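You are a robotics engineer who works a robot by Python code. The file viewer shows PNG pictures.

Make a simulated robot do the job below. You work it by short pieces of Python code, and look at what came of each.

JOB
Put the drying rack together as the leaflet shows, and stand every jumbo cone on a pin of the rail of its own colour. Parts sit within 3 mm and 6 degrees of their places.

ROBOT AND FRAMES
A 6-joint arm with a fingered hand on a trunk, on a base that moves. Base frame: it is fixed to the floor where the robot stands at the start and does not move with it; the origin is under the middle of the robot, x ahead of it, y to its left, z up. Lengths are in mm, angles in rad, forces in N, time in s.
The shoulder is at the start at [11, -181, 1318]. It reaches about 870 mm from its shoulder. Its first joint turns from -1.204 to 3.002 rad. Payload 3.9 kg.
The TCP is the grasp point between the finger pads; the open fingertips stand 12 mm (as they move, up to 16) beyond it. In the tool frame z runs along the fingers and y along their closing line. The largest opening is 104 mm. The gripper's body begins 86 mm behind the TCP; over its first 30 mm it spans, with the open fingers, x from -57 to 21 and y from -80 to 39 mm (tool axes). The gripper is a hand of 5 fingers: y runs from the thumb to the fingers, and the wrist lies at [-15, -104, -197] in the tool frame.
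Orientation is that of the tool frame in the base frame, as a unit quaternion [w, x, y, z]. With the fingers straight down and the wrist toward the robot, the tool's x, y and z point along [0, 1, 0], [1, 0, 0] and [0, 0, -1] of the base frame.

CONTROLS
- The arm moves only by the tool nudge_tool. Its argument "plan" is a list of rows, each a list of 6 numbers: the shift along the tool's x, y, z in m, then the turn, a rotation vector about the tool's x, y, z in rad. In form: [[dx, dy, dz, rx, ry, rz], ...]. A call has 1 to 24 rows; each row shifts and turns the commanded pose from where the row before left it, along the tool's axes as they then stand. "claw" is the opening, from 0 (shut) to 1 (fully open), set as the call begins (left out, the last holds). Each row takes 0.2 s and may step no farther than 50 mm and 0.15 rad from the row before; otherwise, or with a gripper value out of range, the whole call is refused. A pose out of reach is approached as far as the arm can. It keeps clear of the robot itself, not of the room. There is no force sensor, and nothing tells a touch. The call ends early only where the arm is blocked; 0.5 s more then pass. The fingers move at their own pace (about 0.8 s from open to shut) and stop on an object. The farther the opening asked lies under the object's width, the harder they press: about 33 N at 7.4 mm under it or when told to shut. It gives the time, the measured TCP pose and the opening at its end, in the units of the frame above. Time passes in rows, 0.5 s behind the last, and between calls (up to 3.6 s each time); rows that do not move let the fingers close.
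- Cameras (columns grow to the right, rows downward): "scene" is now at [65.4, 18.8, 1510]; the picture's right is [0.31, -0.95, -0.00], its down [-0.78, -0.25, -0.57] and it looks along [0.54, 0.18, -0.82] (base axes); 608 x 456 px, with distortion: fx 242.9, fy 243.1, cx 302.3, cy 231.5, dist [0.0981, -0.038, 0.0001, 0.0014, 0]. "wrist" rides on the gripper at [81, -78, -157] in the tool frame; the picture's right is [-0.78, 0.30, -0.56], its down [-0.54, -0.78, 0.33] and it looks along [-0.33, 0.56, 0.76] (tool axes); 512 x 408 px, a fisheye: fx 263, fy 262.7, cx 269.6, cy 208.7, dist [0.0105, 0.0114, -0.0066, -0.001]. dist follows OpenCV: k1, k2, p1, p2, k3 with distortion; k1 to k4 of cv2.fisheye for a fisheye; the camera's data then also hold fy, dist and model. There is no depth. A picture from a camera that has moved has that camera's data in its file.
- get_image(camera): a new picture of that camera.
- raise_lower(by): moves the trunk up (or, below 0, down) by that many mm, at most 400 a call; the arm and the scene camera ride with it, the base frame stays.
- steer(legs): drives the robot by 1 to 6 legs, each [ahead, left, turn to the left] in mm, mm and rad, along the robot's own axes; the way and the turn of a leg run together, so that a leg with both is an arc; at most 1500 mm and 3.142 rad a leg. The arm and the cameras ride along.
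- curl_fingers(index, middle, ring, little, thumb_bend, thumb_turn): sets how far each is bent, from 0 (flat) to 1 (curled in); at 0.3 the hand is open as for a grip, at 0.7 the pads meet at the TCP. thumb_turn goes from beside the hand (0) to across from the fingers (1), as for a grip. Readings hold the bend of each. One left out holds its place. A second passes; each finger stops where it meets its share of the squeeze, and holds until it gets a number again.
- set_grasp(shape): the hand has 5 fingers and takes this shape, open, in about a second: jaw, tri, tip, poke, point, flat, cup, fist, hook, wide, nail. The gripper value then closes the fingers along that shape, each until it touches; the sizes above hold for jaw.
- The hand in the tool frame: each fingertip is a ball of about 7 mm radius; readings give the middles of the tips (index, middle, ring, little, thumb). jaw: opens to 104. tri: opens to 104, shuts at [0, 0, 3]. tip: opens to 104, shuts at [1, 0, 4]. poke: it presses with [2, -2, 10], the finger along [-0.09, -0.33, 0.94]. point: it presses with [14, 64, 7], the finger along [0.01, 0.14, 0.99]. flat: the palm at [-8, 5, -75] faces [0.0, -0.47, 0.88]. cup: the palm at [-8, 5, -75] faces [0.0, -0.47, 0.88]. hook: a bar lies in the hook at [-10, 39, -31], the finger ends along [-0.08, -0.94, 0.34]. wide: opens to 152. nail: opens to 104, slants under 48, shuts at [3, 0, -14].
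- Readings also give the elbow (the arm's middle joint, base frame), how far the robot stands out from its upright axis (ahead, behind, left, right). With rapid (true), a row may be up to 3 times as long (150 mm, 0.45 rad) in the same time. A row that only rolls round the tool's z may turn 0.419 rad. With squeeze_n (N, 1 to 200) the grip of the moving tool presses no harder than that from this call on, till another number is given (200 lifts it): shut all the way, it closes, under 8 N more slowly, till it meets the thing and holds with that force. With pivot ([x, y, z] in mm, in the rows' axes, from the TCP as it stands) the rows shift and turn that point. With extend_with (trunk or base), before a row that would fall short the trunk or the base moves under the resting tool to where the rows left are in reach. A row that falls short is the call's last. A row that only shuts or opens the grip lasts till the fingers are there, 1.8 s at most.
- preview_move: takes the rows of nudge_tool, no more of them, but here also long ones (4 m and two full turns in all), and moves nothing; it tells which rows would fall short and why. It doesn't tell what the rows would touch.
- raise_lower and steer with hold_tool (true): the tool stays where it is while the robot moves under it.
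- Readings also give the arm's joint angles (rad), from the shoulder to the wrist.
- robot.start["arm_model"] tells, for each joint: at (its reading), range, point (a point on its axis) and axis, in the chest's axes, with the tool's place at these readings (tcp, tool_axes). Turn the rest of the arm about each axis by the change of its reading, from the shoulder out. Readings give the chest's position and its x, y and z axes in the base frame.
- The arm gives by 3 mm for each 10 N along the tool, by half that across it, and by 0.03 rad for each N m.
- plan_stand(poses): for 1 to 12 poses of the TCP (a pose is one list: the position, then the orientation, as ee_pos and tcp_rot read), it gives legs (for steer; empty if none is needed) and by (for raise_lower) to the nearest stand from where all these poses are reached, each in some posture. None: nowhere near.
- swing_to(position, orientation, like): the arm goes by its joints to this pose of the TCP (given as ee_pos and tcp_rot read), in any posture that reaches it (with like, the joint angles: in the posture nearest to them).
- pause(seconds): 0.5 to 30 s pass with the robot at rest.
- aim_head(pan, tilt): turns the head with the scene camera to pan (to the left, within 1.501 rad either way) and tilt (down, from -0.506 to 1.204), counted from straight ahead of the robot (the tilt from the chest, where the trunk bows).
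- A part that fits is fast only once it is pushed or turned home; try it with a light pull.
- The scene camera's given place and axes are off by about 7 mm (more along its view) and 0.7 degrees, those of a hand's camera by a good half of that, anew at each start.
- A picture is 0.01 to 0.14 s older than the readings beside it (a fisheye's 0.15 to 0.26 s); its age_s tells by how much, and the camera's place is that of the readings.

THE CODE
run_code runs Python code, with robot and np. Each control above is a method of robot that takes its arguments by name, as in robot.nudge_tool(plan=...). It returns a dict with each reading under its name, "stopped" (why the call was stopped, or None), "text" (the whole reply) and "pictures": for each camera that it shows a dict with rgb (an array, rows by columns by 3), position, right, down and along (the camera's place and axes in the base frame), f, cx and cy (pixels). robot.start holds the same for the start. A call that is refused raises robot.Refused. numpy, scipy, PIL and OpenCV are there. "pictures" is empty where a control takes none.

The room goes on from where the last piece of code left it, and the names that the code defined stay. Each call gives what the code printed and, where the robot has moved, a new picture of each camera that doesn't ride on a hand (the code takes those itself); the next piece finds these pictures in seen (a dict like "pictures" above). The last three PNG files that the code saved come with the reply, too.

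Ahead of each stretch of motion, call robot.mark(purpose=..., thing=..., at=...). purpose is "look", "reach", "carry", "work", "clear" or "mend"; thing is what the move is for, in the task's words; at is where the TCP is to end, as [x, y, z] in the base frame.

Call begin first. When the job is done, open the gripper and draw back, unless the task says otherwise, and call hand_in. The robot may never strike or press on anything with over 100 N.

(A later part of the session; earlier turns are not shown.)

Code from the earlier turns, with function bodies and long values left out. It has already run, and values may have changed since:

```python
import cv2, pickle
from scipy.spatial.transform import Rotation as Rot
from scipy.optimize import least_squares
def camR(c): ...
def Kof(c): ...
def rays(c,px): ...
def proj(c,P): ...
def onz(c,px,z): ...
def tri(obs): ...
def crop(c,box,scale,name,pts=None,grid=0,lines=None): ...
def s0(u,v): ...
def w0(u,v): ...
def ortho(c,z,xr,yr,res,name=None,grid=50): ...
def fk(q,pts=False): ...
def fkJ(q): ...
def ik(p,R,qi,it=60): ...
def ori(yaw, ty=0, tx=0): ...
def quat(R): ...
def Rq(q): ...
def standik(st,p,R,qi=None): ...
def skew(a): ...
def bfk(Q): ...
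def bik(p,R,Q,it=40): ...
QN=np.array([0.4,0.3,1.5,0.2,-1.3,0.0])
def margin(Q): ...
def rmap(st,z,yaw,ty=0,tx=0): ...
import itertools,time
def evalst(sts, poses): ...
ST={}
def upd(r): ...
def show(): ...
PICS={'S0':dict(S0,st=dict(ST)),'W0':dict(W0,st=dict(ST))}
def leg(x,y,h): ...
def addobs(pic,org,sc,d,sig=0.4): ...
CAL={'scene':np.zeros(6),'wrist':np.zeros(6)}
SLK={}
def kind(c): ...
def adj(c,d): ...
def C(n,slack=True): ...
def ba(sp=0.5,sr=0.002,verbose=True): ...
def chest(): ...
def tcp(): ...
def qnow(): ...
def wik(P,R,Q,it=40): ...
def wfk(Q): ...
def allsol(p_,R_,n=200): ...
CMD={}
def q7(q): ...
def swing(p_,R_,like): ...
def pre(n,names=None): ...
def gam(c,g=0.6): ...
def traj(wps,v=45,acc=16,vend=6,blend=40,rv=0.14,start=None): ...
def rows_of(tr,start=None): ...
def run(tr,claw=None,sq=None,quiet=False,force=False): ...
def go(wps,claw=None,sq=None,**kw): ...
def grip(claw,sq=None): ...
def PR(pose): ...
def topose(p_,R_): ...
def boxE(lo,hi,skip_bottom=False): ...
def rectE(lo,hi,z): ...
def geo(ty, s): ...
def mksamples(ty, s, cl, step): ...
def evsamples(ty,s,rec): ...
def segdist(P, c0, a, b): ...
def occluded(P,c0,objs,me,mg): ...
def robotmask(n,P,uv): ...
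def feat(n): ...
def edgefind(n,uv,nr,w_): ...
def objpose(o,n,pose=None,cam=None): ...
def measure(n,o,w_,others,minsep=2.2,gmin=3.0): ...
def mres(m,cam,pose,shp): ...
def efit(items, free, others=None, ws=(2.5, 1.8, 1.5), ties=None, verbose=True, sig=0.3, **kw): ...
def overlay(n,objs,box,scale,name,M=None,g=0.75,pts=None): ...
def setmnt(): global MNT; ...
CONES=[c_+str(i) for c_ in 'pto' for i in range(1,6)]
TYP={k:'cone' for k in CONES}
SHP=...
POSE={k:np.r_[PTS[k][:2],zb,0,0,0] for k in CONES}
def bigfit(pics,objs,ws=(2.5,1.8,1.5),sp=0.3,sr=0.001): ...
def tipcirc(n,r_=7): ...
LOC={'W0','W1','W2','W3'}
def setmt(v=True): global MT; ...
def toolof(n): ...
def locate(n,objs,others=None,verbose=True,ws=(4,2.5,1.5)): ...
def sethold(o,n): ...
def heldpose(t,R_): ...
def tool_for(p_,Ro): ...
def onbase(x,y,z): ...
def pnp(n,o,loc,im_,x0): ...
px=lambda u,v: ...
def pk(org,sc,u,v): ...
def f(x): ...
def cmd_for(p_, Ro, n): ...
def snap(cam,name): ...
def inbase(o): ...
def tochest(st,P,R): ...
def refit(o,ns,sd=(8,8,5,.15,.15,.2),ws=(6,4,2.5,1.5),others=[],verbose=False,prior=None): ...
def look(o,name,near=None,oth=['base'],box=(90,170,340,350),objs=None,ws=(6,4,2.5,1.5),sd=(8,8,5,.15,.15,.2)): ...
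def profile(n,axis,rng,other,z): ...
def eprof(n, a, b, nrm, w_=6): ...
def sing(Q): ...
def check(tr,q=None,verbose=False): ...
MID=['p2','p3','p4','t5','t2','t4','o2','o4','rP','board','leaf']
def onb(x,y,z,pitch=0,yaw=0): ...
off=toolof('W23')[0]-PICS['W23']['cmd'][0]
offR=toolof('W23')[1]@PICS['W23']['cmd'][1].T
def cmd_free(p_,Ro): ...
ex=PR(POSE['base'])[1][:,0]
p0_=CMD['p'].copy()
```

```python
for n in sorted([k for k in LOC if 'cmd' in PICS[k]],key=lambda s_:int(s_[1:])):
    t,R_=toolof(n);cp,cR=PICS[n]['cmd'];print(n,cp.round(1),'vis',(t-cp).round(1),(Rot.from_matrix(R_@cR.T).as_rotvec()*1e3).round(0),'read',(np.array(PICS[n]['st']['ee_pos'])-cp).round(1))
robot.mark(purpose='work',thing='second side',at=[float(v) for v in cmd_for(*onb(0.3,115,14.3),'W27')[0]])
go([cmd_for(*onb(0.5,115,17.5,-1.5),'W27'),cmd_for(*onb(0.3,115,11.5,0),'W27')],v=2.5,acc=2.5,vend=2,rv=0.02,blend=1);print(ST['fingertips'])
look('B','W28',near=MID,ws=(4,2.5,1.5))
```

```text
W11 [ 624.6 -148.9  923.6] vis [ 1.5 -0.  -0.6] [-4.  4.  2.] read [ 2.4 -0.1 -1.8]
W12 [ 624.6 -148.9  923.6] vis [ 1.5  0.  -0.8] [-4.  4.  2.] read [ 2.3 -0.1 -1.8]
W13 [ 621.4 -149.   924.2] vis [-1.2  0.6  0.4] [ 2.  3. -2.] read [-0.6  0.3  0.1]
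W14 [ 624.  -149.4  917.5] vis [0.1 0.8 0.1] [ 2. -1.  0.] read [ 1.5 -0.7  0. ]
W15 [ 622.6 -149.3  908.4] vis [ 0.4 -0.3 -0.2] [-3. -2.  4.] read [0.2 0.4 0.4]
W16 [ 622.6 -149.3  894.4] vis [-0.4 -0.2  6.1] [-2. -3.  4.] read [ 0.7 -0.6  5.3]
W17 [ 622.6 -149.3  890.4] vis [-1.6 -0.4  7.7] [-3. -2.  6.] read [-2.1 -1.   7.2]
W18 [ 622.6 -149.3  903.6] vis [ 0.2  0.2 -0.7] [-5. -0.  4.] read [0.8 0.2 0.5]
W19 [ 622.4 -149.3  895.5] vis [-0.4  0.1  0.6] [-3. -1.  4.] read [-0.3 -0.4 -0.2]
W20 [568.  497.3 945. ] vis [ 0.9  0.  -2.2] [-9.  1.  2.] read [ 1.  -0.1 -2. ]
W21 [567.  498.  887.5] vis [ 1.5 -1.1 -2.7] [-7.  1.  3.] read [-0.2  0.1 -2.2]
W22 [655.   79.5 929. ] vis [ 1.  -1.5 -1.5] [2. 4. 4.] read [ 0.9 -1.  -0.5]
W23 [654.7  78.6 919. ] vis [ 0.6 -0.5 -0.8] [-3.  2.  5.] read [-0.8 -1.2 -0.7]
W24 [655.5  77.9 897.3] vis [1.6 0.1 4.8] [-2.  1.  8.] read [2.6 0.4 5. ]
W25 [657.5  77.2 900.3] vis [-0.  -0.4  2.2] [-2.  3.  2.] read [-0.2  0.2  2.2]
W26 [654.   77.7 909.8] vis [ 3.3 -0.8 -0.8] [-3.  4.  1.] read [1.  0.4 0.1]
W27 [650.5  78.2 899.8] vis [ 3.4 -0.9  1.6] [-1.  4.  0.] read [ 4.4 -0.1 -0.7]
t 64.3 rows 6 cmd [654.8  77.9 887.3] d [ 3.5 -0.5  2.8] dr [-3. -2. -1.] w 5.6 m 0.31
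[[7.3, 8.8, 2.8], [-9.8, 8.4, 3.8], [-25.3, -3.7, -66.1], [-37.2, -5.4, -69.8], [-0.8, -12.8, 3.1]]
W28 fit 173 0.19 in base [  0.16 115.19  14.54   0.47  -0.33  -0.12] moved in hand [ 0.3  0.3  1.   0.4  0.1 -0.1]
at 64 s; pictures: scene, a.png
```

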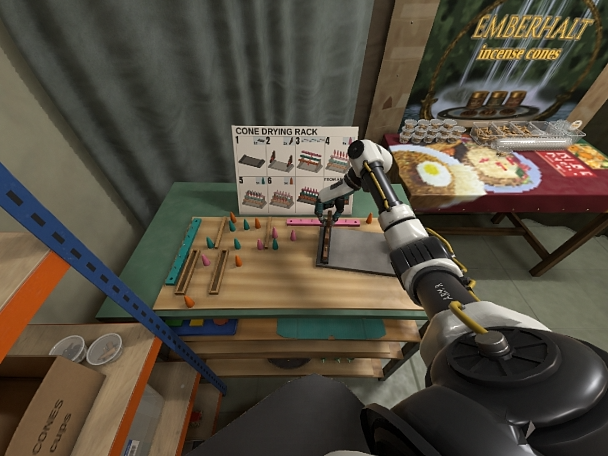

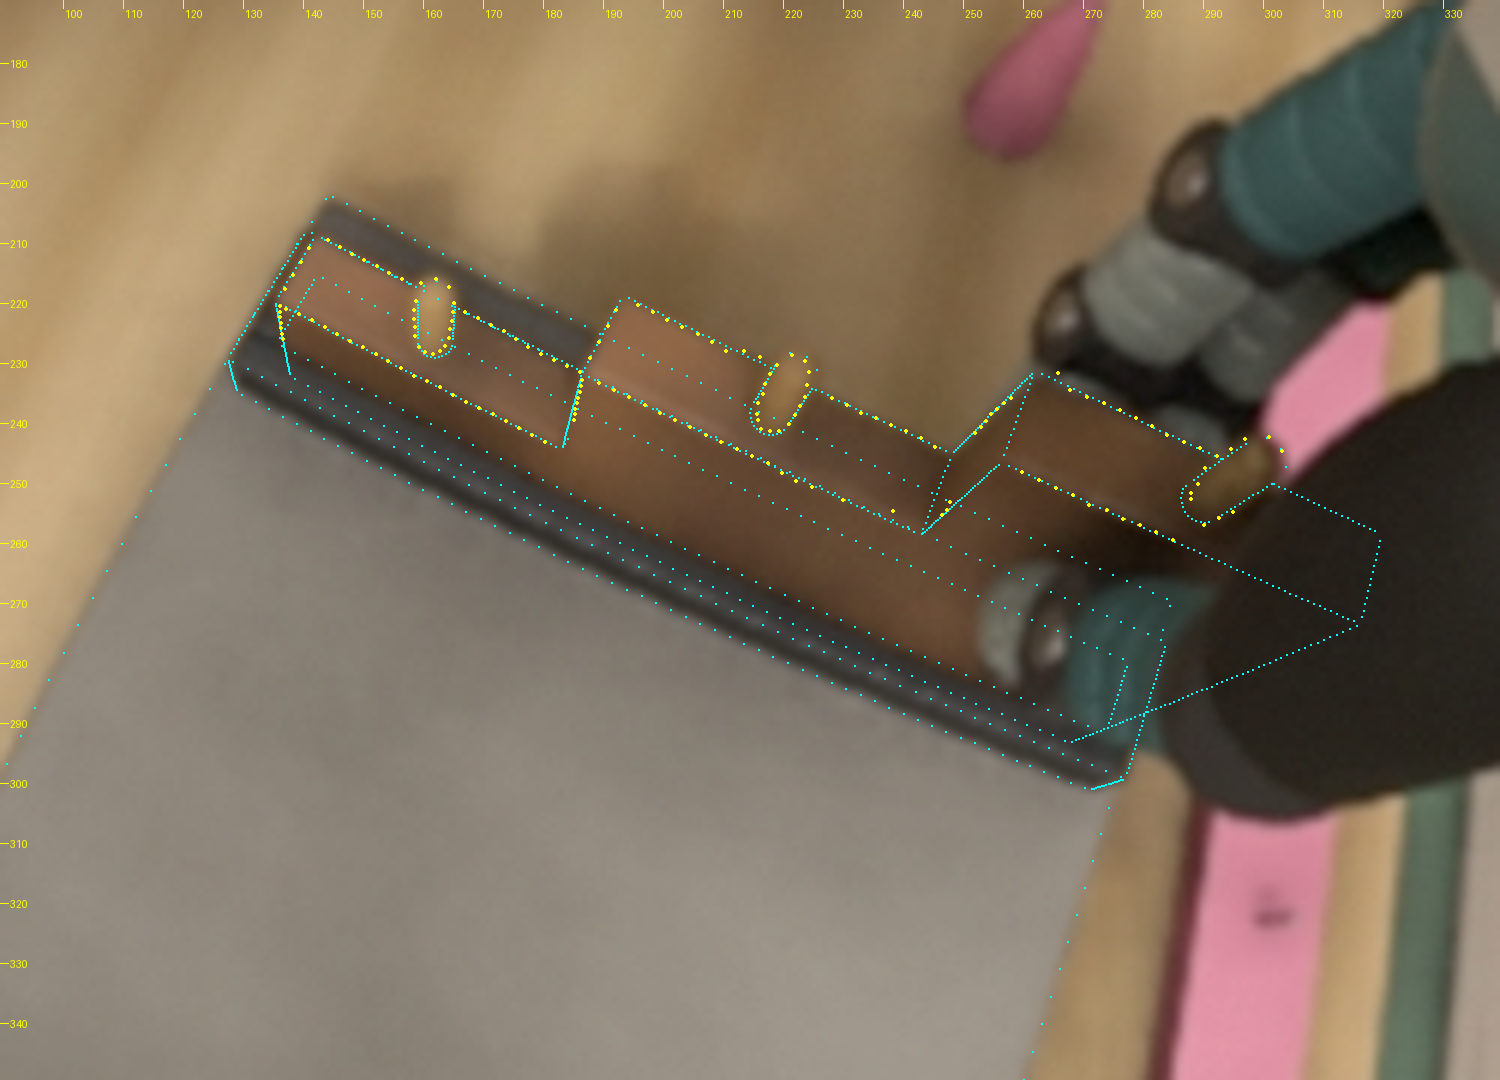

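```python
robot.mark(purpose='clear',thing='second side',at=[float(v) for v in CMD['p']+[0,0,70]])
grip(0.40)
W29=snap('wrist','W29');locate('W29',MID,others=['base','B'],verbose=False)
POSE['B']=topose(*onbase(0,115,14.3))
print(refit('B',['W29'],sd=(2,2,2,.03,.03,.03),ws=(2.5,1.5),others=['base'])[1:],inbase('B'),(toolof('W29')[0]-CMD['p']).round(1))
def handeye(skip=()):
    ns=[n for n in sorted(LOC,key=lambda s_:int(s_[1:])) if n not in skip];c0=np.array([600,150,811.])
    def f(x,split=False):
        Rw=cv2.Rodrigues(x[3:6])[0];Rm=MT[1]@cv2.Rodrigues(x[9:12])[0];pm=MT[0]+x[6:9];Rm2=MNT[1]@cv2.Rodrigues(x[15:18])[0];pm2=MNT[0]+x[12:15];r=[]
        for n in ns:
            c=C(n);pc=Rw@(c['position']-c0)+c0+x[:3];Rc=Rw@camR(c);Rt=Rc@Rm.T;pt=pc-Rt@pm;raw=PICS[n]
            r.append(np.r_[(pt-np.array(c['st']['ee_pos']))/0.7,Rot.from_matrix(Rt@Rq(c['st']['tcp_rot']).T).as_rotvec()/0.002,(pt+Rt@pm2-raw['position'])/0.8,Rot.from_matrix(Rt@Rm2@camR(raw).T).as_rotvec()/0.002])
        if split:return np.array(r)
        return np.r_[np.ravel(r),(pm-pm2)/4]
    so=least_squares(f,np.zeros(18),x_scale=[1,1,1,.002,.002,.002]*3);sd=np.sqrt(np.diag(np.linalg.inv(so.jac.T@so.jac)));sc=np.array([1,1,1,1e3,1e3,1e3]*3)
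    print('world',(so.x*sc)[:6].round(1),(sd*sc)[:6].round(1));print('mount',(so.x*sc)[6:12].round(1),(sd*sc)[6:12].round(1),MT[0]+so.x[6:9],MNT[0]+so.x[12:15]);print(f(so.x,True).std(0).round(2),len(ns));return so.x
setmt();x=handeye(skip=('W7','W8','W10','W12','W5'))
crop(gam(C('W20'),0.75),(235,165,335,320),9,'a.png',lines=tipcirc('W20'))
crop(gam(C('W2'),0.75),(220,165,335,355),8,'b.png',lines=tipcirc('W2'))
```

```text
t 65.8 w 41.8 tips [[8.9, 27.3, 4.3], [-8.6, 28.3, 4.3], [-24.7, -7.0, -55.9], [-37.3, -8.3, -62.8], [-0.2, -28.6, 3.3]] d [ 2.8 -0.3  1. ]
(186, 0.16) [  0.16 115.06  14.81  -0.57  -0.21  -0.06] [ 2.  -0.5  0.6]
MT [  83.85  -79.55 -160.08] [1.12 0.88 0.98] [1.9 1.8 1.9] 29
world [-1.   0.1 -4.   0.5  1.9  0.5] [0.4 0.4 1.1 0.4 0.7 0.6]
mount [-0.2 -0.3  4.1  1.2 -1.6  0.7] [0.4 0.4 1.1 0.6 0.8 0.7] [  83.664  -79.829 -155.947] [  81.332  -76.638 -157.173]
[1.19 1.01 1.27 0.82 0.93 1.08 0.73 0.87 0.91 0.59 0.96 1.01] 24
at 66 s; pictures: scene, a.png, b.png
```

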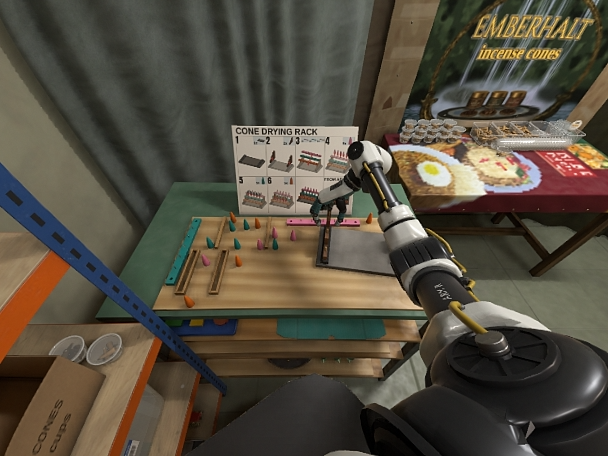

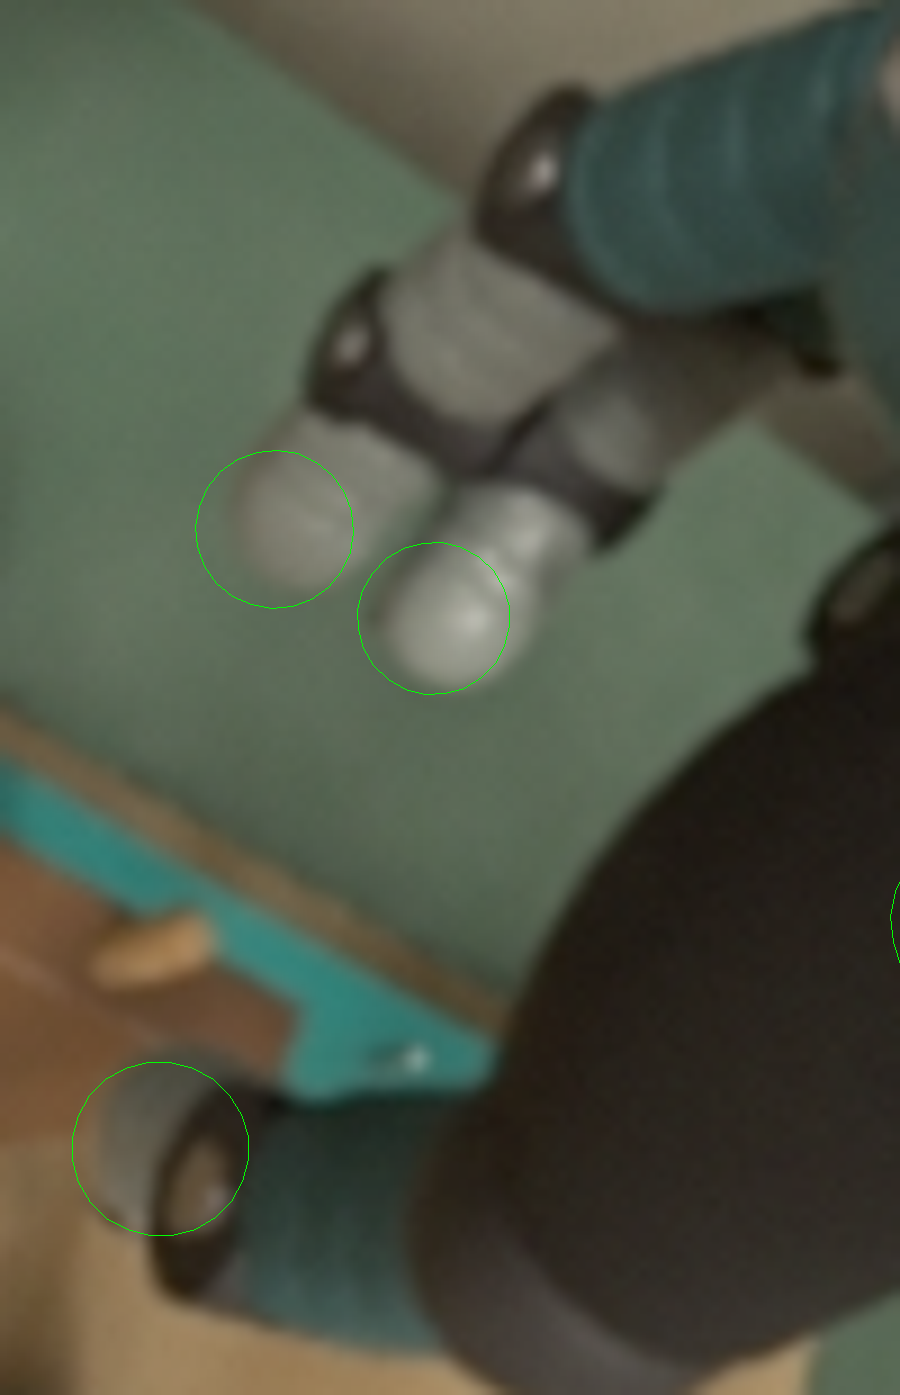

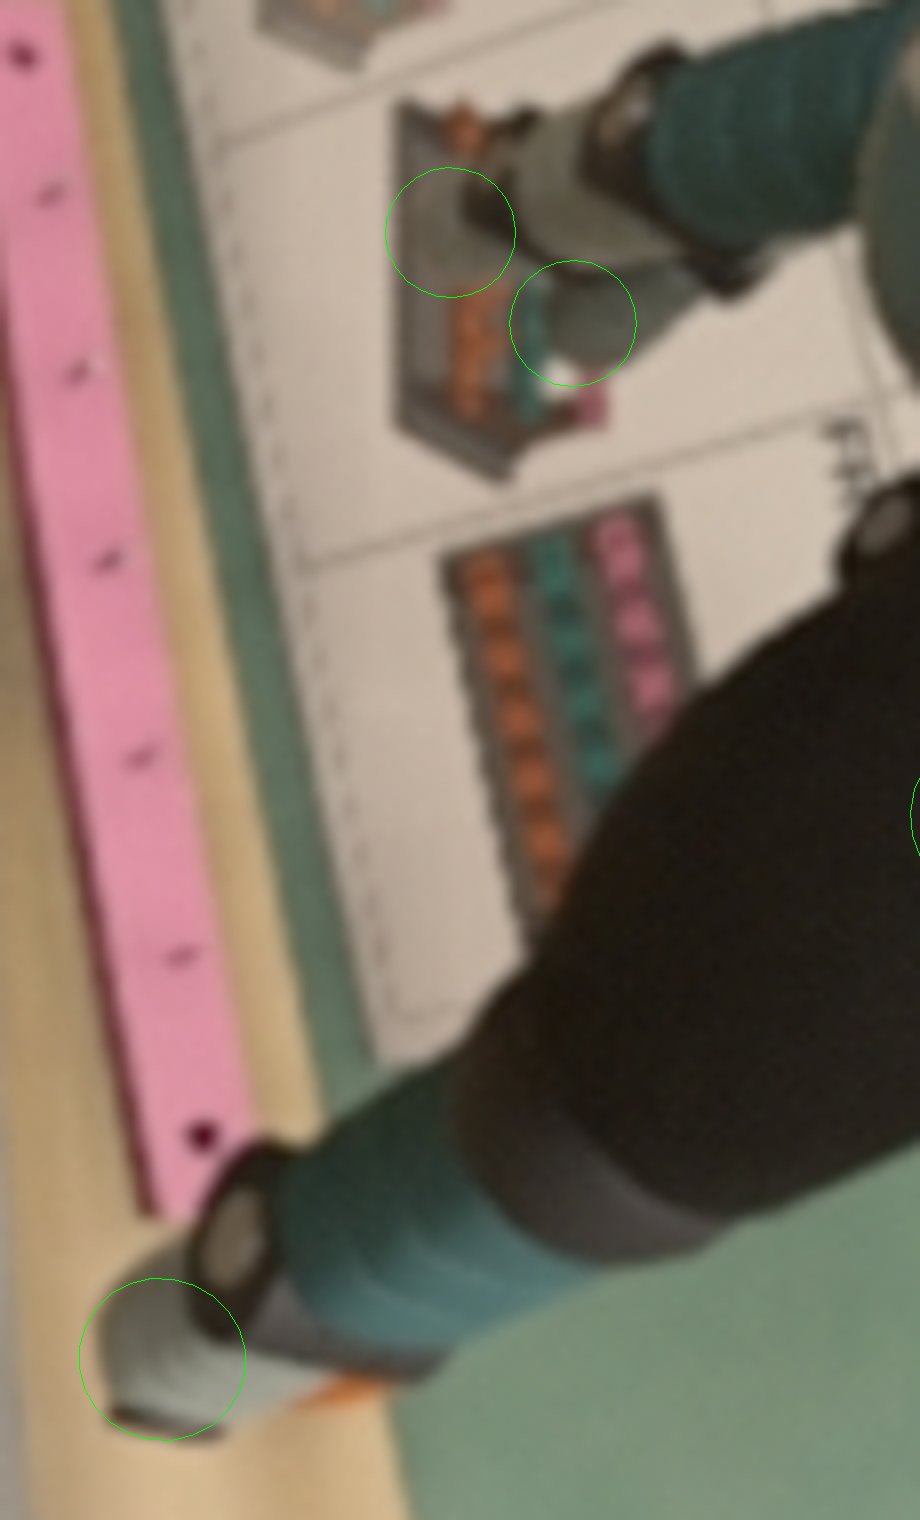

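```python
def applyW(x):
    c0=np.array([600,150,811.]);Rw=cv2.Rodrigues(x[3:6])[0];new={}
    for n in SLK:
        if n not in PICS:continue
        c=C(n);pc=Rw@(c['position']-c0)+c0+x[:3];Rc=Rw@camR(c);raw=PICS[n];Rr=camR(raw);new[n]=np.r_[(pc-raw['position'])@Rr,Rot.from_matrix(Rr.T@Rc).as_rotvec()]
    for kd in('scene','wrist'):
        ns=[n for n in new if kind(PICS[n])==kd and (n in LOC or n in('S0','S2'))];CAL[kd]=np.mean([new[n] for n in ns],0)
    for n in new:SLK[n]=new[n]-CAL[kind(PICS[n])]
    for o in POSE:
        t,R_=PR(POSE[o]);q=topose(Rw@(t-c0)+c0+x[:3],Rw@R_)
        if o!='leaf':q[3:5]=POSE[o][3:5]
        POSE[o]=q
applyW(np.r_[-1*0,0,-4.0,0,0,0]);setmt();print(CAL)
POSE['hA'][2]=POSE['hB'][2]=POSE['board'][2]
STATIC=CONES+['rP','rT','rO','board','leaf']
def mapfit(pics,objs,oth,ws=(1.8,1.5),sp=0.8,sr=0.002,ztie=True):
    items=[(n,o) for n in pics for o in objs];free={('cal','scene'):(CAL['scene'].copy(),[2,2,2,.004,.004,.004]),('cal','wrist'):(CAL['wrist'].copy(),[1,1,.3,.003,.003,.003])};ties=[]
    for n in pics:free[('slk',n)]=(np.zeros(6),[sp]*3+[sr]*3)
    for o in objs:
        pz=POSE[o].copy()
        if o!='leaf':pz[3:5]=0
        free[('pose',o)]=(pz,[20,20,20]+([.05,.05] if o=='leaf' else [1e-5,1e-5])+[1e-5 if TYP[o]=='cone' else .05])
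        if o not in('leaf','board'):ties.append(({('pose',o,2):1,('pose','board',2):-1},0,0.02 if TYP[o]=='cone' else 1.0))
    for ty in sorted({TYP[o] for o in objs}):free[('shp',ty)]=(SHP[ty].copy(),1.)
    return efit(items,free,oth,ws=ws,ties=ties)
# occluders as they stood in each picture
POSE['A_0']=np.r_[530.1,406.1,807.2,0,0,0];POSE['B_0']=np.r_[530.8,496.1,807.2,0,0,0];TYP['A_0']=TYP['B_0']='side'
oth={}
for n in('W0','W1','W2','W3','W4','S0','S2'):oth[n]=STATIC+['A_0','B_0','hA','hB','base']
for n in('W20','S20'):oth[n]=STATIC+['A','B_0','hA','hB','base']
for n in('W19',):oth[n]=STATIC+['A','B_0','hA','hB','base']
for n in('W29',):oth[n]=STATIC+['A','B','hA','hB','base']
M,sd=mapfit(list(oth),STATIC,oth)
```

```text
MT [  83.38  -79.6  -156.15] [0.96 0.84 0.99] [1.9 1.8 1.9] 29
{'scene': array([ 3.104,  2.531, 13.945, -0.01 , -0.001,  0.004]), 'wrist': array([-3.227,  1.652, -1.513, -0.   ,  0.009,  0.008])}
('cal', 'scene') [  3.3   1.5  13.3 -11.9  -1.5   2.8] +- [1.  1.  0.7 1.4 1.5 1.4]
('cal', 'wrist') [-3.5  1.3 -1.4 -0.4  6.8  7.2] +- [0.6 0.6 0.3 1.  1.  1.2]
('slk', 'W0') [-0.  -0.4 -0.3  0.3  0.8  0.2] +- [0.6 0.6 0.6 1.2 1.2 0.9]
('slk', 'W1') [ 0.7 -0.1 -0.2 -1.1  0.7 -1.3] +- [0.5 0.5 0.4 0.9 1.  0.8]
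('slk', 'W2') [-0.   1.2  1.2  0.2  0.8  1.5] +- [0.4 0.4 0.3 0.9 1.  0.8]
('slk', 'W3') [ 0.4 -0.3  1.1  0.6 -2.5  0.1] +- [0.5 0.4 0.3 1.1 1.2 0.8]
('slk', 'W4') [-0.2  0.8 -1.  -0.  -0.5 -1.4] +- [0.4 0.4 0.3 1.  1.1 0.8]
('slk', 'S0') [ 0.  -0.   0.2  0.5  0.2  0.3] +- [0.7 0.7 0.5 1.3 1.3 1.2]
('slk', 'S2') [-0.1 -0.2 -0.  -0.5 -0.  -0.1] +- [0.7 0.7 0.5 1.3 1.3 1.2]
('slk', 'W20') [ 0.1 -0.5 -0.7 -0.6 -0.6 -1.9] +- [0.5 0.5 0.4 1.2 1.2 1. ]
('slk', 'S20') [ 0.1  0.  -0.3 -0.4 -0.4 -0.5] +- [0.7 0.7 0.5 1.3 1.3 1.2]
('slk', 'W19') [-0.6 -0.2  0.5 -1.3  0.7  1.5] +- [0.5 0.4 0.4 0.9 0.9 0.8]
('slk', 'W29') [-0.5 -0.8  0.   1.9 -0.1  1. ] +- [0.4 0.4 0.4 0.9 0.9 0.8]
('pose', 'p1') [558.4 452.9 807.   -0.    0.   -0. ] +- [0.6 0.6 0.6 0.  0.  0. ]
('pose', 'p2') [619.  296.9 807.    0.    0.   -0. ] +- [0.6 0.6 0.6 0.  0.  0. ]
('pose', 'p3') [669.1 252.3 807.    0.    0.   -0. ] +- [0.6 0.7 0.6 0.  0.  0. ]
('pose', 'p4') [657.7 189.4 807.    0.    0.    0. ] +- [0.6 0.7 0.6 0.  0.  0. ]
('pose', 'p5') [ 457.6 -170.5  807.    -0.    -0.    -0. ] +- [0.7 0.6 0.6 0.  0.  0. ]
('pose', 't1') [626.7 456.5 807.    0.   -0.    0. ] +- [0.7 0.7 0.6 0.  0.  0. ]
('pose', 't2') [622.1 370.4 807.    0.   -0.    0. ] +- [0.6 0.7 0.6 0.  0.  0. ]
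('pose', 't3') [700.4 400.4 807.    0.   -0.    0. ] +- [0.7 0.7 0.6 0.  0.  0. ]
('pose', 't4') [707.  353.6 807.    0.   -0.    0. ] +- [0.7 0.7 0.6 0.  0.  0. ]
('pose', 't5') [619.6 247.4 807.    0.   -0.    0. ] +- [0.6 0.6 0.6 0.  0.  0. ]
('pose', 'o1') [428.  461.7 807.    0.    0.    0. ] +- [0.6 0.6 0.6 0.  0.  0. ]
('pose', 'o2') [555.2 355.1 807.    0.    0.   -0. ] +- [0.6 0.6 0.6 0.  0.  0. ]
('pose', 'o3') [741.8 404.7 807.    0.    0.   -0. ] +- [0.7 0.8 0.6 0.  0.  0. ]
('pose', 'o4') [713.4 315.3 807.    0.    0.   -0. ] +- [0.6 0.7 0.6 0.  0.  0. ]
('pose', 'o5') [737.1 -81.8 807.    0.   -0.    0. ] +- [0.8 0.8 0.6 0.  0.  0. ]
('pose', 'rP') [727.8  83.3 808.6  -0.   -0.  -20.3] +- [0.6 0.7 0.7 0.  0.  1.5]
('pose', 'rT') [ 615.2  531.7  807.2    0.     0.  1550.8] +- [0.7 0.7 0.7 0.  0.  1.6]
('pose', 'rO') [ 624.  -216.   809.    -0.    -0.  1551.8] +- [0.7 0.7 0.7 0.  0.  1.5]
('pose', 'board') [587.5 156.3 807.   -0.   -0.   -6.7] +- [0.6 0.6 0.6 0.  0.  1.3]
('pose', 'leaf') [  855.1   181.7   932.8     2.  -1047.     -1.1] +- [0.7 0.8 0.6 1.8 1.9 1.4]
('shp', 'board') [347.7 797.5   4. ] +- [0.3 0.6 1. ]
('shp', 'cone') [ 9.2  8.   5.8  2.5 43.4] +- [0.1 0.  0.  0.1 0.1]
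('shp', 'leaf') [300.6 420.5] +- [0.3 0.4]
('shp', 'rail') [259.   24.1  10.1 229.4   3.5] +- [0.3 0.1 0.2 0.3 0.1]
S0 599 med 0.12; S2 624 med 0.17; S20 441 med 0.16; W0 547 med 0.11; W1 616 med 0.17; W19 885 med 0.13; W2 844 med 0.13; W20 410 med 0.15; W29 778 med 0.14; W3 447 med 0.15; W4 428 med 0.16;
at 66 s; pictures: none, as the robot has not moved
```

```python
setmt()
def toolplane(n,uv,x):
    c=C(n);t,R_=toolof(n);o=(c['position']-t)@R_;d=rays(c,uv)@R_;return (o+d*((x-o[0])/d[:,0])[:,None]).round(1)
print('index DIP,PIP caps (open 42)',toolplane('W20',[pk((235,165),9,350,345),pk((235,165),9,543,168)],16))
print('index outline',toolplane('W20',[pk((235,165),9,*a) for a in((380,268),(570,88),(700,55),(890,5))],9))
print('thumb cap',toolplane('W20',[pk((235,165),9,205,1180)],8))
print('closed 7: caps',toolplane('W22',[pk((90,170),6,*a) for a in((1063,322),(1192,188))],16),toolplane('W22',[pk((90,170),6,1053,640)],8))
print('scene S3 outline',toolplane('S3',[pk((160,170),8,*a) for a in((295,405),(275,350),(282,290),(288,240),(330,165),(450,92),(610,335),(608,440),(555,360),(470,280))],4))
print('wrist shell outline',toolplane('W3',[pk((0,0),3,*a) for a in((1010,495),(1060,484),(1110,492),(1250,600))],10))
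crop(gam(PICS['S3'],.7),(185,160,255,240),16,'a.png',grid=10)
crop(gam(PICS['S20'],.7),(135,140,215,250),12,'b.png',grid=10)
```

```text
MT [  83.74  -79.3  -156.17] [1.   0.85 0.93] [1.7 1.7 1.8] 29
index DIP,PIP caps (open 42) [[ 16.   36.1  -8.2]
 [ 16.   43.8 -31.2]]
index outline [[  9.   57.4   6.7]
 [  9.   66.4 -18.6]
 [  9.   58.3 -38.3]
 [  9.   48.9 -61.8]]
thumb cap [[  8.  -36.2 -15.3]]
closed 7: caps [[ 16.   16.6  -9.2]
 [ 16.   27.9 -29.8]] [[  8.  -22.7 -16.8]]
scene S3 outline [[   4.    54.5  -18.7]
 [   4.    52.9  -43.7]
 [   4.    42.6  -69.5]
 [   4.    34.3  -89.8]
 [   4.    13.2 -118.6]
 [   4.   -28.  -145. ]
 [   4.   -54.2  -51.1]
 [   4.   -44.    -2.2]
 [   4.   -34.4  -39.9]
 [   4.   -15.8  -74.2]]
wrist shell outline [[  10.    46.   -65.8]
 [  10.    39.5  -80.7]
 [  10.    28.5  -93.8]
 [  10.    -9.  -119.6]]
at 66 s; pictures: a.png, b.png
```

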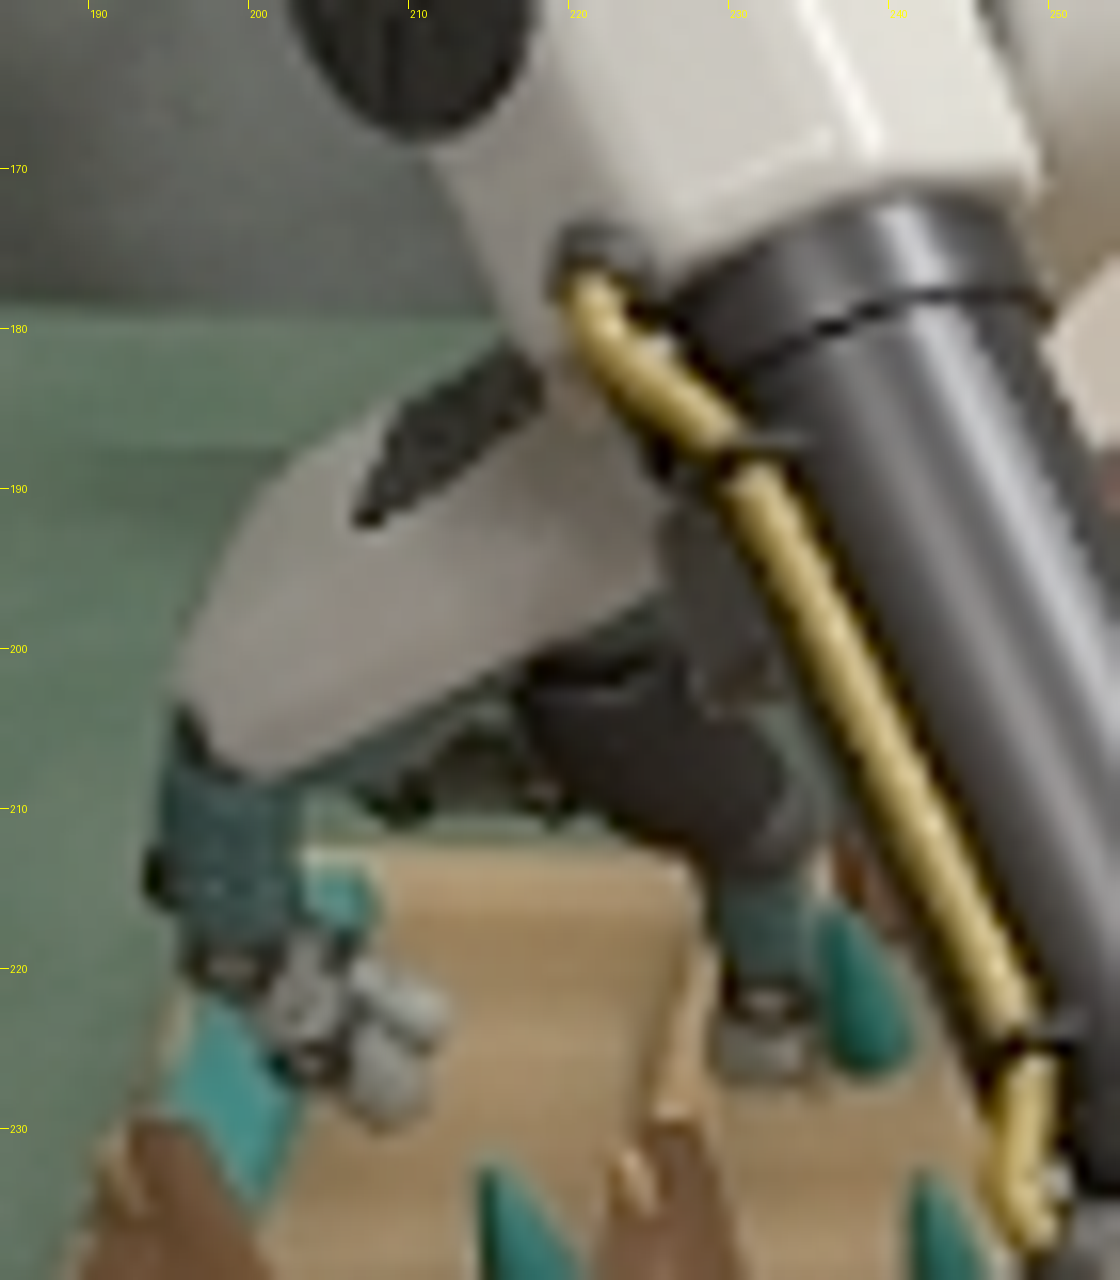

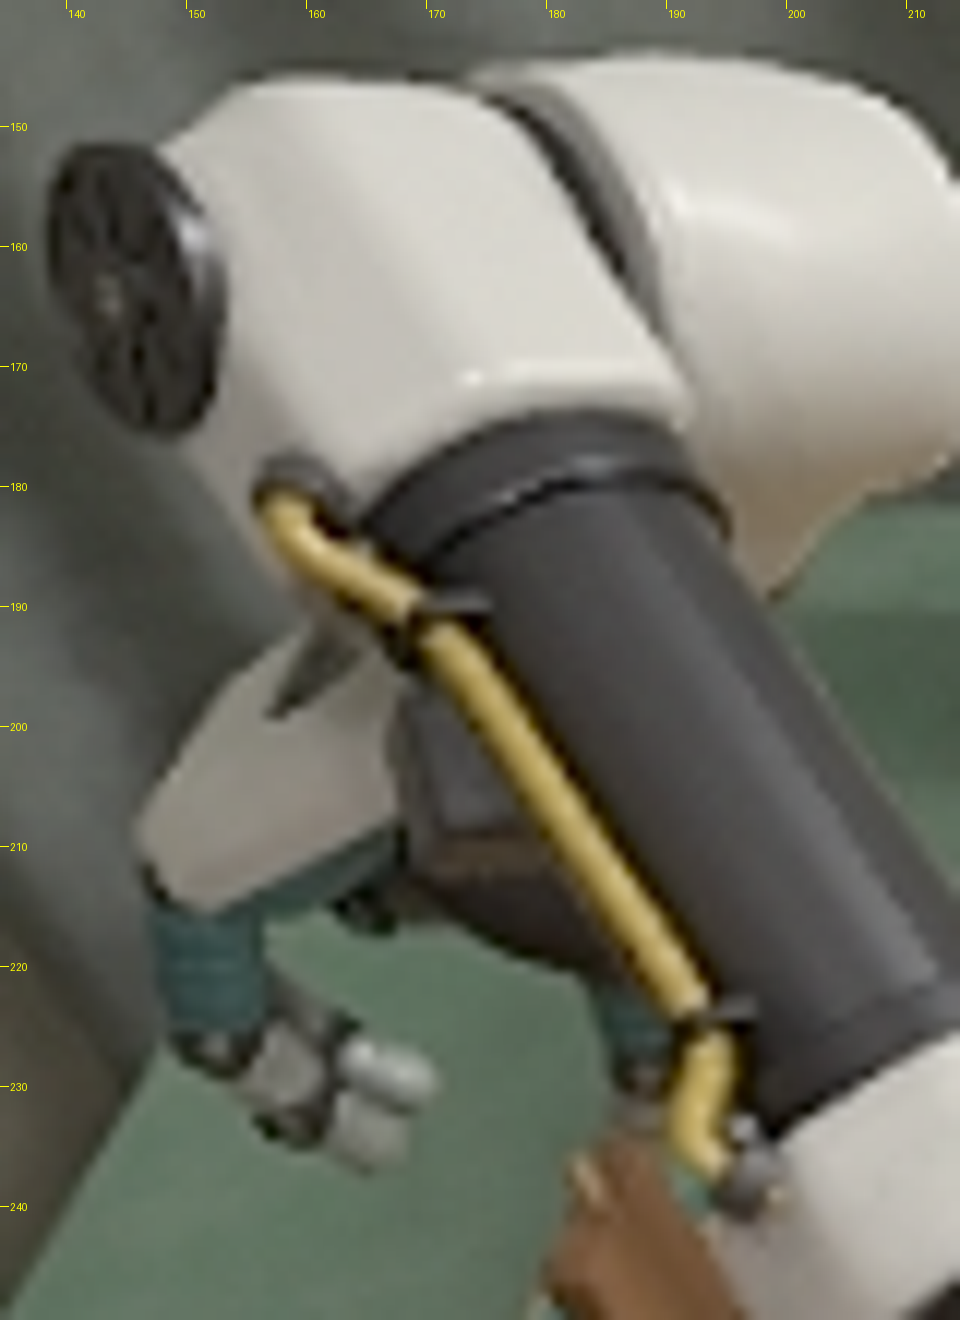

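```python
def evalst(sts,poses,ret=False):
    Ps=[];Rs=[];idx=[]
    for k,(n,p_,Ro) in enumerate(poses):
        for o,R_ in enumerate(Ro): Ps.append(p_);Rs.append(R_);idx.append((k,o))
    Ps=np.array(Ps,float);Rs=np.array(Rs);A=[];B=[]
    for st in sts:
        a,b=tochest(st,Ps,Rs);A.append(a);B.append(b)
    A=np.concatenate(A);B=np.concatenate(B)
    Q,e=bik(A,B,np.tile(QN,(len(A),1)),it=30)
    m=np.where(e>1,-0.3-e/200,np.minimum(margin(Q),(-sing(Q)-15)/100)).reshape(len(sts),-1)
    ks=np.array([k for k,o in idx])
    M=np.stack([m[:,ks==k].max(1) for k in range(len(poses))],1)
    O=np.stack([m[:,ks==k].argmax(1) for k in range(len(poses))],1)
    return M,O
PS=[('Opick',[624,-217,820],[ori(89)]),('Oup',[624,-225,965],[ori(89)]),('Omid',[560,-120,965],[ori(40)]),('Oplace',[557,-25,862],[ori(-8.5)]),('Ohov',[557,-25,960],[ori(-8.5)]),
('Tpick',[615,533,820],[ori(89)]),('Tup',[615,533,920],[ori(89)]),('Tplace',[602,-32,892],[ori(-8.5)]),('Thov',[602,-32,960],[ori(-8.5)]),
('Ppick',[728,46,820],[ori(-1)]),('Pup',[728,46,960],[ori(-1)]),('Pplace',[642,-75,922],[ori(-8.5)]),('Phov',[642,-75,960],[ori(-8.5)])]
sts=list(itertools.product([20,40,60,80],[40,80,120,160,200],[0.1,0.2,0.3,0.4,0.5,0.6,0.7],[1150,1200,1245,1300]))
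M_,O=evalst(sts,PS);print([n for n,_,_ in PS])
for sel in([0,1,2,3,4],[5,6],[5,6,7,8],[7,8,9,10,11,12],[0,1,2,3,4,7,8,9,10,11,12]):
    print(sel)
    for i in np.argsort(-M_[:,sel].min(1))[:6]: print(sts[i],M_[i].round(2))
```

```text
['Opick', 'Oup', 'Omid', 'Oplace', 'Ohov', 'Tpick', 'Tup', 'Tplace', 'Thov', 'Ppick', 'Pup', 'Pplace', 'Phov']
[0, 1, 2, 3, 4]
(60, 80, 0.3, 1300) [ 0.24  0.25  0.27  0.3   0.27 -1.37 -1.28  0.38  0.37  0.34  0.33  0.55  0.44]
(40, 40, 0.4, 1300) [ 0.31  0.37  0.23  0.32  0.3  -1.22 -1.14  0.41  0.4   0.39  0.38  0.55  0.44]
(40, 40, 0.3, 1300) [ 0.22  0.22  0.43  0.2   0.16 -1.57 -1.48  0.28  0.27  0.29  0.27  0.44  0.44]
(20, 40, 0.4, 1300) [ 0.15  0.3   0.33  0.35  0.34 -1.22 -1.12  0.43  0.42  0.37  0.4   0.58  0.47]
(80, 80, 0.3, 1300) [ 0.36  0.32  0.14  0.27  0.23 -1.35 -1.31  0.35  0.34  0.33  0.31  0.53  0.41]
(40, 40, 0.3, 1245) [ 0.34  0.15  0.33  0.17  0.14 -1.53 -1.45  0.26  0.25  0.28  0.26  0.42  0.32]
[5, 6]
(20, 200, 0.7, 1200) [-0.31 -1.11 -1.58 -1.02 -1.1   0.36  0.36 -1.1  -1.07  0.44 -0.33 -1.23 -1.21]
(20, 200, 0.7, 1150) [-0.05 -1.03 -1.55 -1.02 -1.21  0.36  0.35 -1.08 -1.1   0.18 -0.48 -1.22 -1.17]
(40, 200, 0.7, 1245) [-0.31 -1.21 -1.62 -0.87 -1.01  0.34  0.33 -1.01 -1.08  0.56 -0.34 -1.28 -1.23]
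(40, 200, 0.7, 1200) [-0.01 -1.09 -1.6  -0.98 -1.05  0.34  0.33 -1.1  -1.03  0.34 -0.56 -1.24 -1.21]
(20, 160, 0.7, 1150) [-0.66 -0.45 -1.41 -0.91 -1.01  0.31  0.31 -0.97 -0.98  0.4   0.12 -1.05 -1.03]
(60, 200, 0.7, 1245) [ 0.02 -1.19 -1.59 -0.84 -0.95  0.31  0.3  -1.02 -1.05  0.5  -0.57 -1.29 -1.23]
[5, 6, 7, 8]
(40, 200, 0.4, 1150) [ 0.09 -0.4  -0.89 -0.35 -0.49  0.04  0.03 -0.32 -0.34  0.57  0.23 -0.33 -0.34]
(60, 200, 0.4, 1200) [ 0.11  0.12 -0.95 -0.31 -0.51  0.01  0.   -0.   -0.35  0.68  0.31 -0.34 -0.46]
(20, 200, 0.4, 1150) [-0.31 -0.49 -0.83 -0.35 -0.43 -0.37 -0.05  0.1  -0.03  0.61  0.28  0.07  0.03]
(40, 200, 0.4, 1200) [-0.13  0.03 -0.89  0.07 -0.48 -0.38  0.04  0.17 -0.31  0.71  0.35  0.05 -0.32]
(80, 200, 0.4, 1245) [ 0.11  0.09 -1.01  0.18 -0.5  -0.31 -0.38  0.17 -0.34  0.73  0.39 -0.37 -0.46]
(80, 120, 0.5, 1150) [-0.42 -0.76 -0.97 -0.02 -0.5  -0.31 -0.35 -0.15 -0.39  0.45  0.09 -0.45 -0.45]
[7, 8, 9, 10, 11, 12]
(20, 200, 0.3, 1300) [-0.72 -0.52 -0.15  0.68  0.45 -0.77 -0.6   0.69  0.5   0.5   0.61  0.7   0.6 ]
(40, 200, 0.3, 1300) [-0.68 -0.38 -0.47  0.61  0.39 -0.71 -0.54  0.68  0.48  0.57  0.61  0.69  0.59]
(60, 200, 0.3, 1300) [-0.59  0.06 -0.57  0.55  0.32 -0.67 -0.54  0.62  0.47  0.57  0.61  0.64  0.54]
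(20, 160, 0.4, 1300) [-0.61  0.03 -0.61  0.62  0.4  -0.78 -0.62  0.66  0.47  0.61  0.66  0.67  0.57]
(40, 200, 0.2, 1300) [-0.67 -0.46  0.32  0.61  0.41 -0.98 -0.9   0.64  0.47  0.46  0.48  0.66  0.56]
(20, 160, 0.3, 1300) [-0.63 -0.33  0.18  0.62  0.4  -0.91 -0.81  0.66  0.46  0.46  0.52  0.65  0.55]
[0, 1, 2, 3, 4, 7, 8, 9, 10, 11, 12]
(60, 80, 0.3, 1300) [ 0.24  0.25  0.27  0.3   0.27 -1.37 -1.28  0.38  0.37  0.34  0.33  0.55  0.44]
(40, 40, 0.4, 1300) [ 0.31  0.37  0.23  0.32  0.3  -1.22 -1.14  0.41  0.4   0.39  0.38  0.55  0.44]
(40, 40, 0.3, 1300) [ 0.22  0.22  0.43  0.2   0.16 -1.57 -1.48  0.28  0.27  0.29  0.27  0.44  0.44]
(20, 40, 0.4, 1300) [ 0.15  0.3   0.33  0.35  0.34 -1.22 -1.12  0.43  0.42  0.37  0.4   0.58  0.47]
(80, 80, 0.3, 1300) [ 0.36  0.32  0.14  0.27  0.23 -1.35 -1.31  0.35  0.34  0.33  0.31  0.53  0.41]
(40, 40, 0.3, 1245) [ 0.34  0.15  0.33  0.17  0.14 -1.53 -1.45  0.26  0.25  0.28  0.26  0.42  0.32]
at 66 s; pictures: none, as the robot has not moved
```

```python
def resync():
    p_,R_=tcp();CMD['p']=p_;CMD['R']=R_
robot.mark(purpose='clear',thing='second side',at=[656,78,975])
go([(CMD['p']+[2,0,34],ori(84))],v=18,acc=10,vend=6)
r=upd(robot.raise_lower(by=55));show()
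robot.mark(purpose='reach',thing='orange rail',at=[624,-217,819])
r=upd(robot.steer(legs=[leg(55,80,0.32)]));show();resync()
S30=snap('scene','S30');W30=snap('wrist','W30')
RIGHT=['rO','p5','board','rP','leaf','p4','p3','t5','p2','o5']
locate('W30',RIGHT,others=['base','A','B'])
print(toolof('W30')[0]-CMD['p'])
overlay('W30',['A','B','base','rO','rP'],(60,40,360,400),4,'a.png')
```

```text
t 66.9 rows 4 cmd [656.8  77.9 921.3] d [ 0.8  0.1 -0.9] dr [-4.  4.  5.] w 41.8 m 0.33
t 68.2 tcp [657.8, 77.8, 973.3] q [0.0, 0.05, 0.999, -0.001] w 41.8 base [21.6, 177.5, 0.539] chest [-0.2, 156.1, 1304.1] J [ 0.499  0.738  1.47   1.234 -1.599 -0.885]
t 70.3 tcp [654.3, -155.2, 975.8] q [0.001, 0.16, 0.987, -0.001] w 41.8 base [52.1, 80.9, 0.321] chest [29.9, 65.4, 1303.6] J [ 0.499  0.738  1.473  1.234 -1.6   -0.883]
('slk', 'W30') [ 0.3  1.7 -0.  -0.3  1.4  1.2] +- [0.3 0.2 0.1 0.5 0.8 0.4]
W30 795 med 0.13; 
[ 0.165 -1.563 -0.533]
at 70 s; pictures: scene, a.png
```

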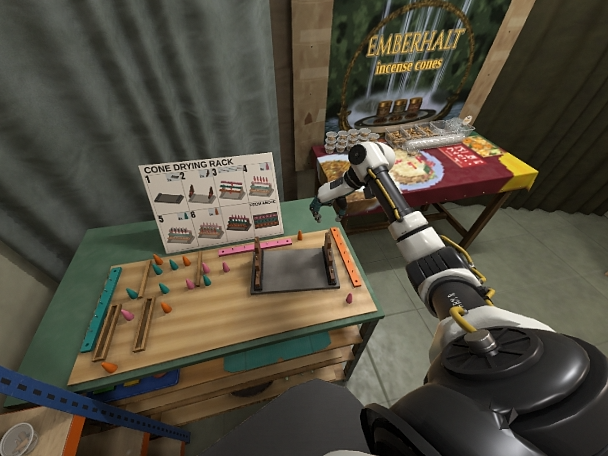

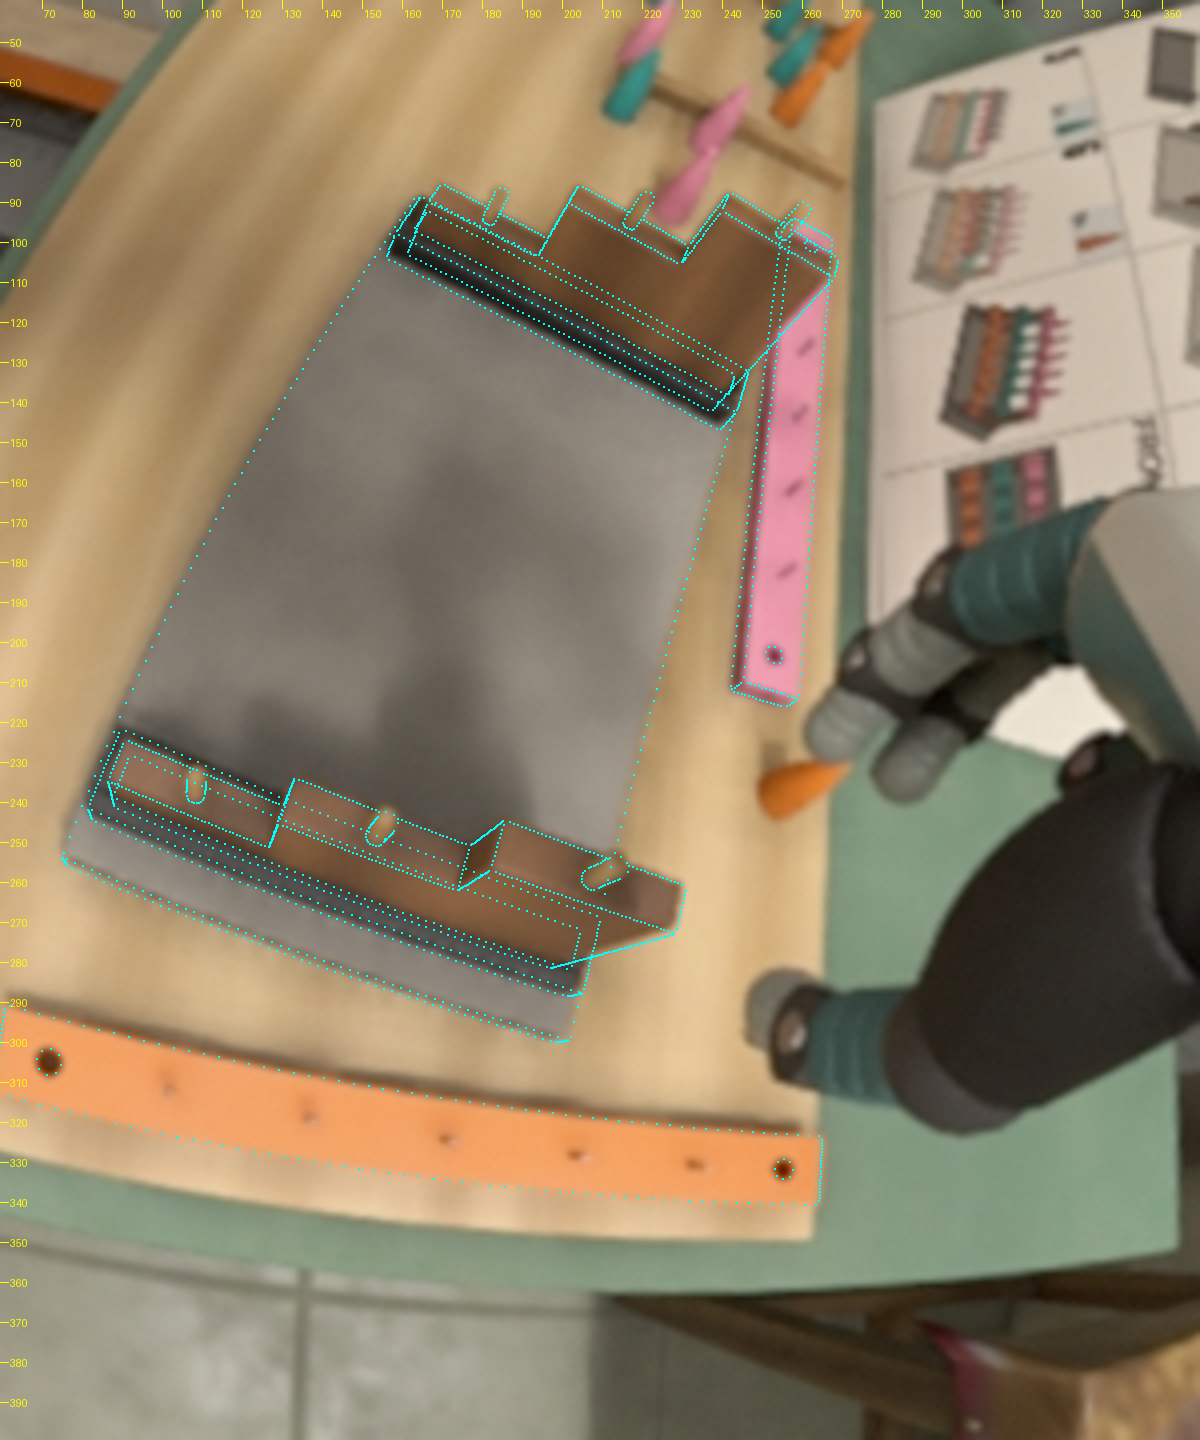

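```python
RO=ori(np.degrees(POSE['rO'][5]))
tr=traj([([626,-228,965],RO),([624,-224,850],RO)],v=35,acc=12,vend=5,blend=25);ck=check(tr);print(ck,[p_.round() for p_,_ in tr]);assert ck['sing']>12
run(tr,claw=0.34);print(ST['fingertips'])
W31=snap('wrist','W31');S31=snap('scene','S31')
locate('W31',['rO','p5','board','A','base','B'],others=['base','A','B']);print(toolof('W31')[0]-CMD['p'])
overlay('W31',['A','base','rO'],(60,60,400,400),4.3,'a.png');crop(gam(S31,.75),(295,190,395,310),11,'b.png')
```

```text
{'margin': 0.27, 'err': 0.0, 'step': 0.16, 'elbowz': 1101, 'sing': 43, 'q': array([ 0.55,  0.69,  0.94,  1.23, -1.62, -1.59])} [array([ 651., -165.,  974.]), array([ 643., -184.,  972.]), array([ 633., -211.,  967.]), array([ 626., -226.,  952.]), array([ 625., -227.,  923.]), array([ 625., -226.,  894.]), array([ 624., -225.,  869.]), array([ 624., -224.,  854.]), array([ 624., -224.,  850.])]
t 72.5 rows 9 cmd [ 624. -224.  850.] d [ 1.6 -0.1 -1.2] dr [ 4. -0.  3.] w 33.6 m 0.27
[[8.1, 24.5, 3.8], [-8.8, 25.1, 3.9], [-25.0, -7.4, -55.8], [-37.8, -8.3, -61.8], [0.3, -25.1, 2.9]]
('slk', 'W31') [ 1.3 -1.6 -1.8 -3.9 -2.3  2.8] +- [0.1 0.1 0.1 0.5 0.6 0.4]
W31 901 med 0.51; 
[ 0.692 -0.702  0.87 ]
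at 73 s; pictures: scene, a.png, b.png
```

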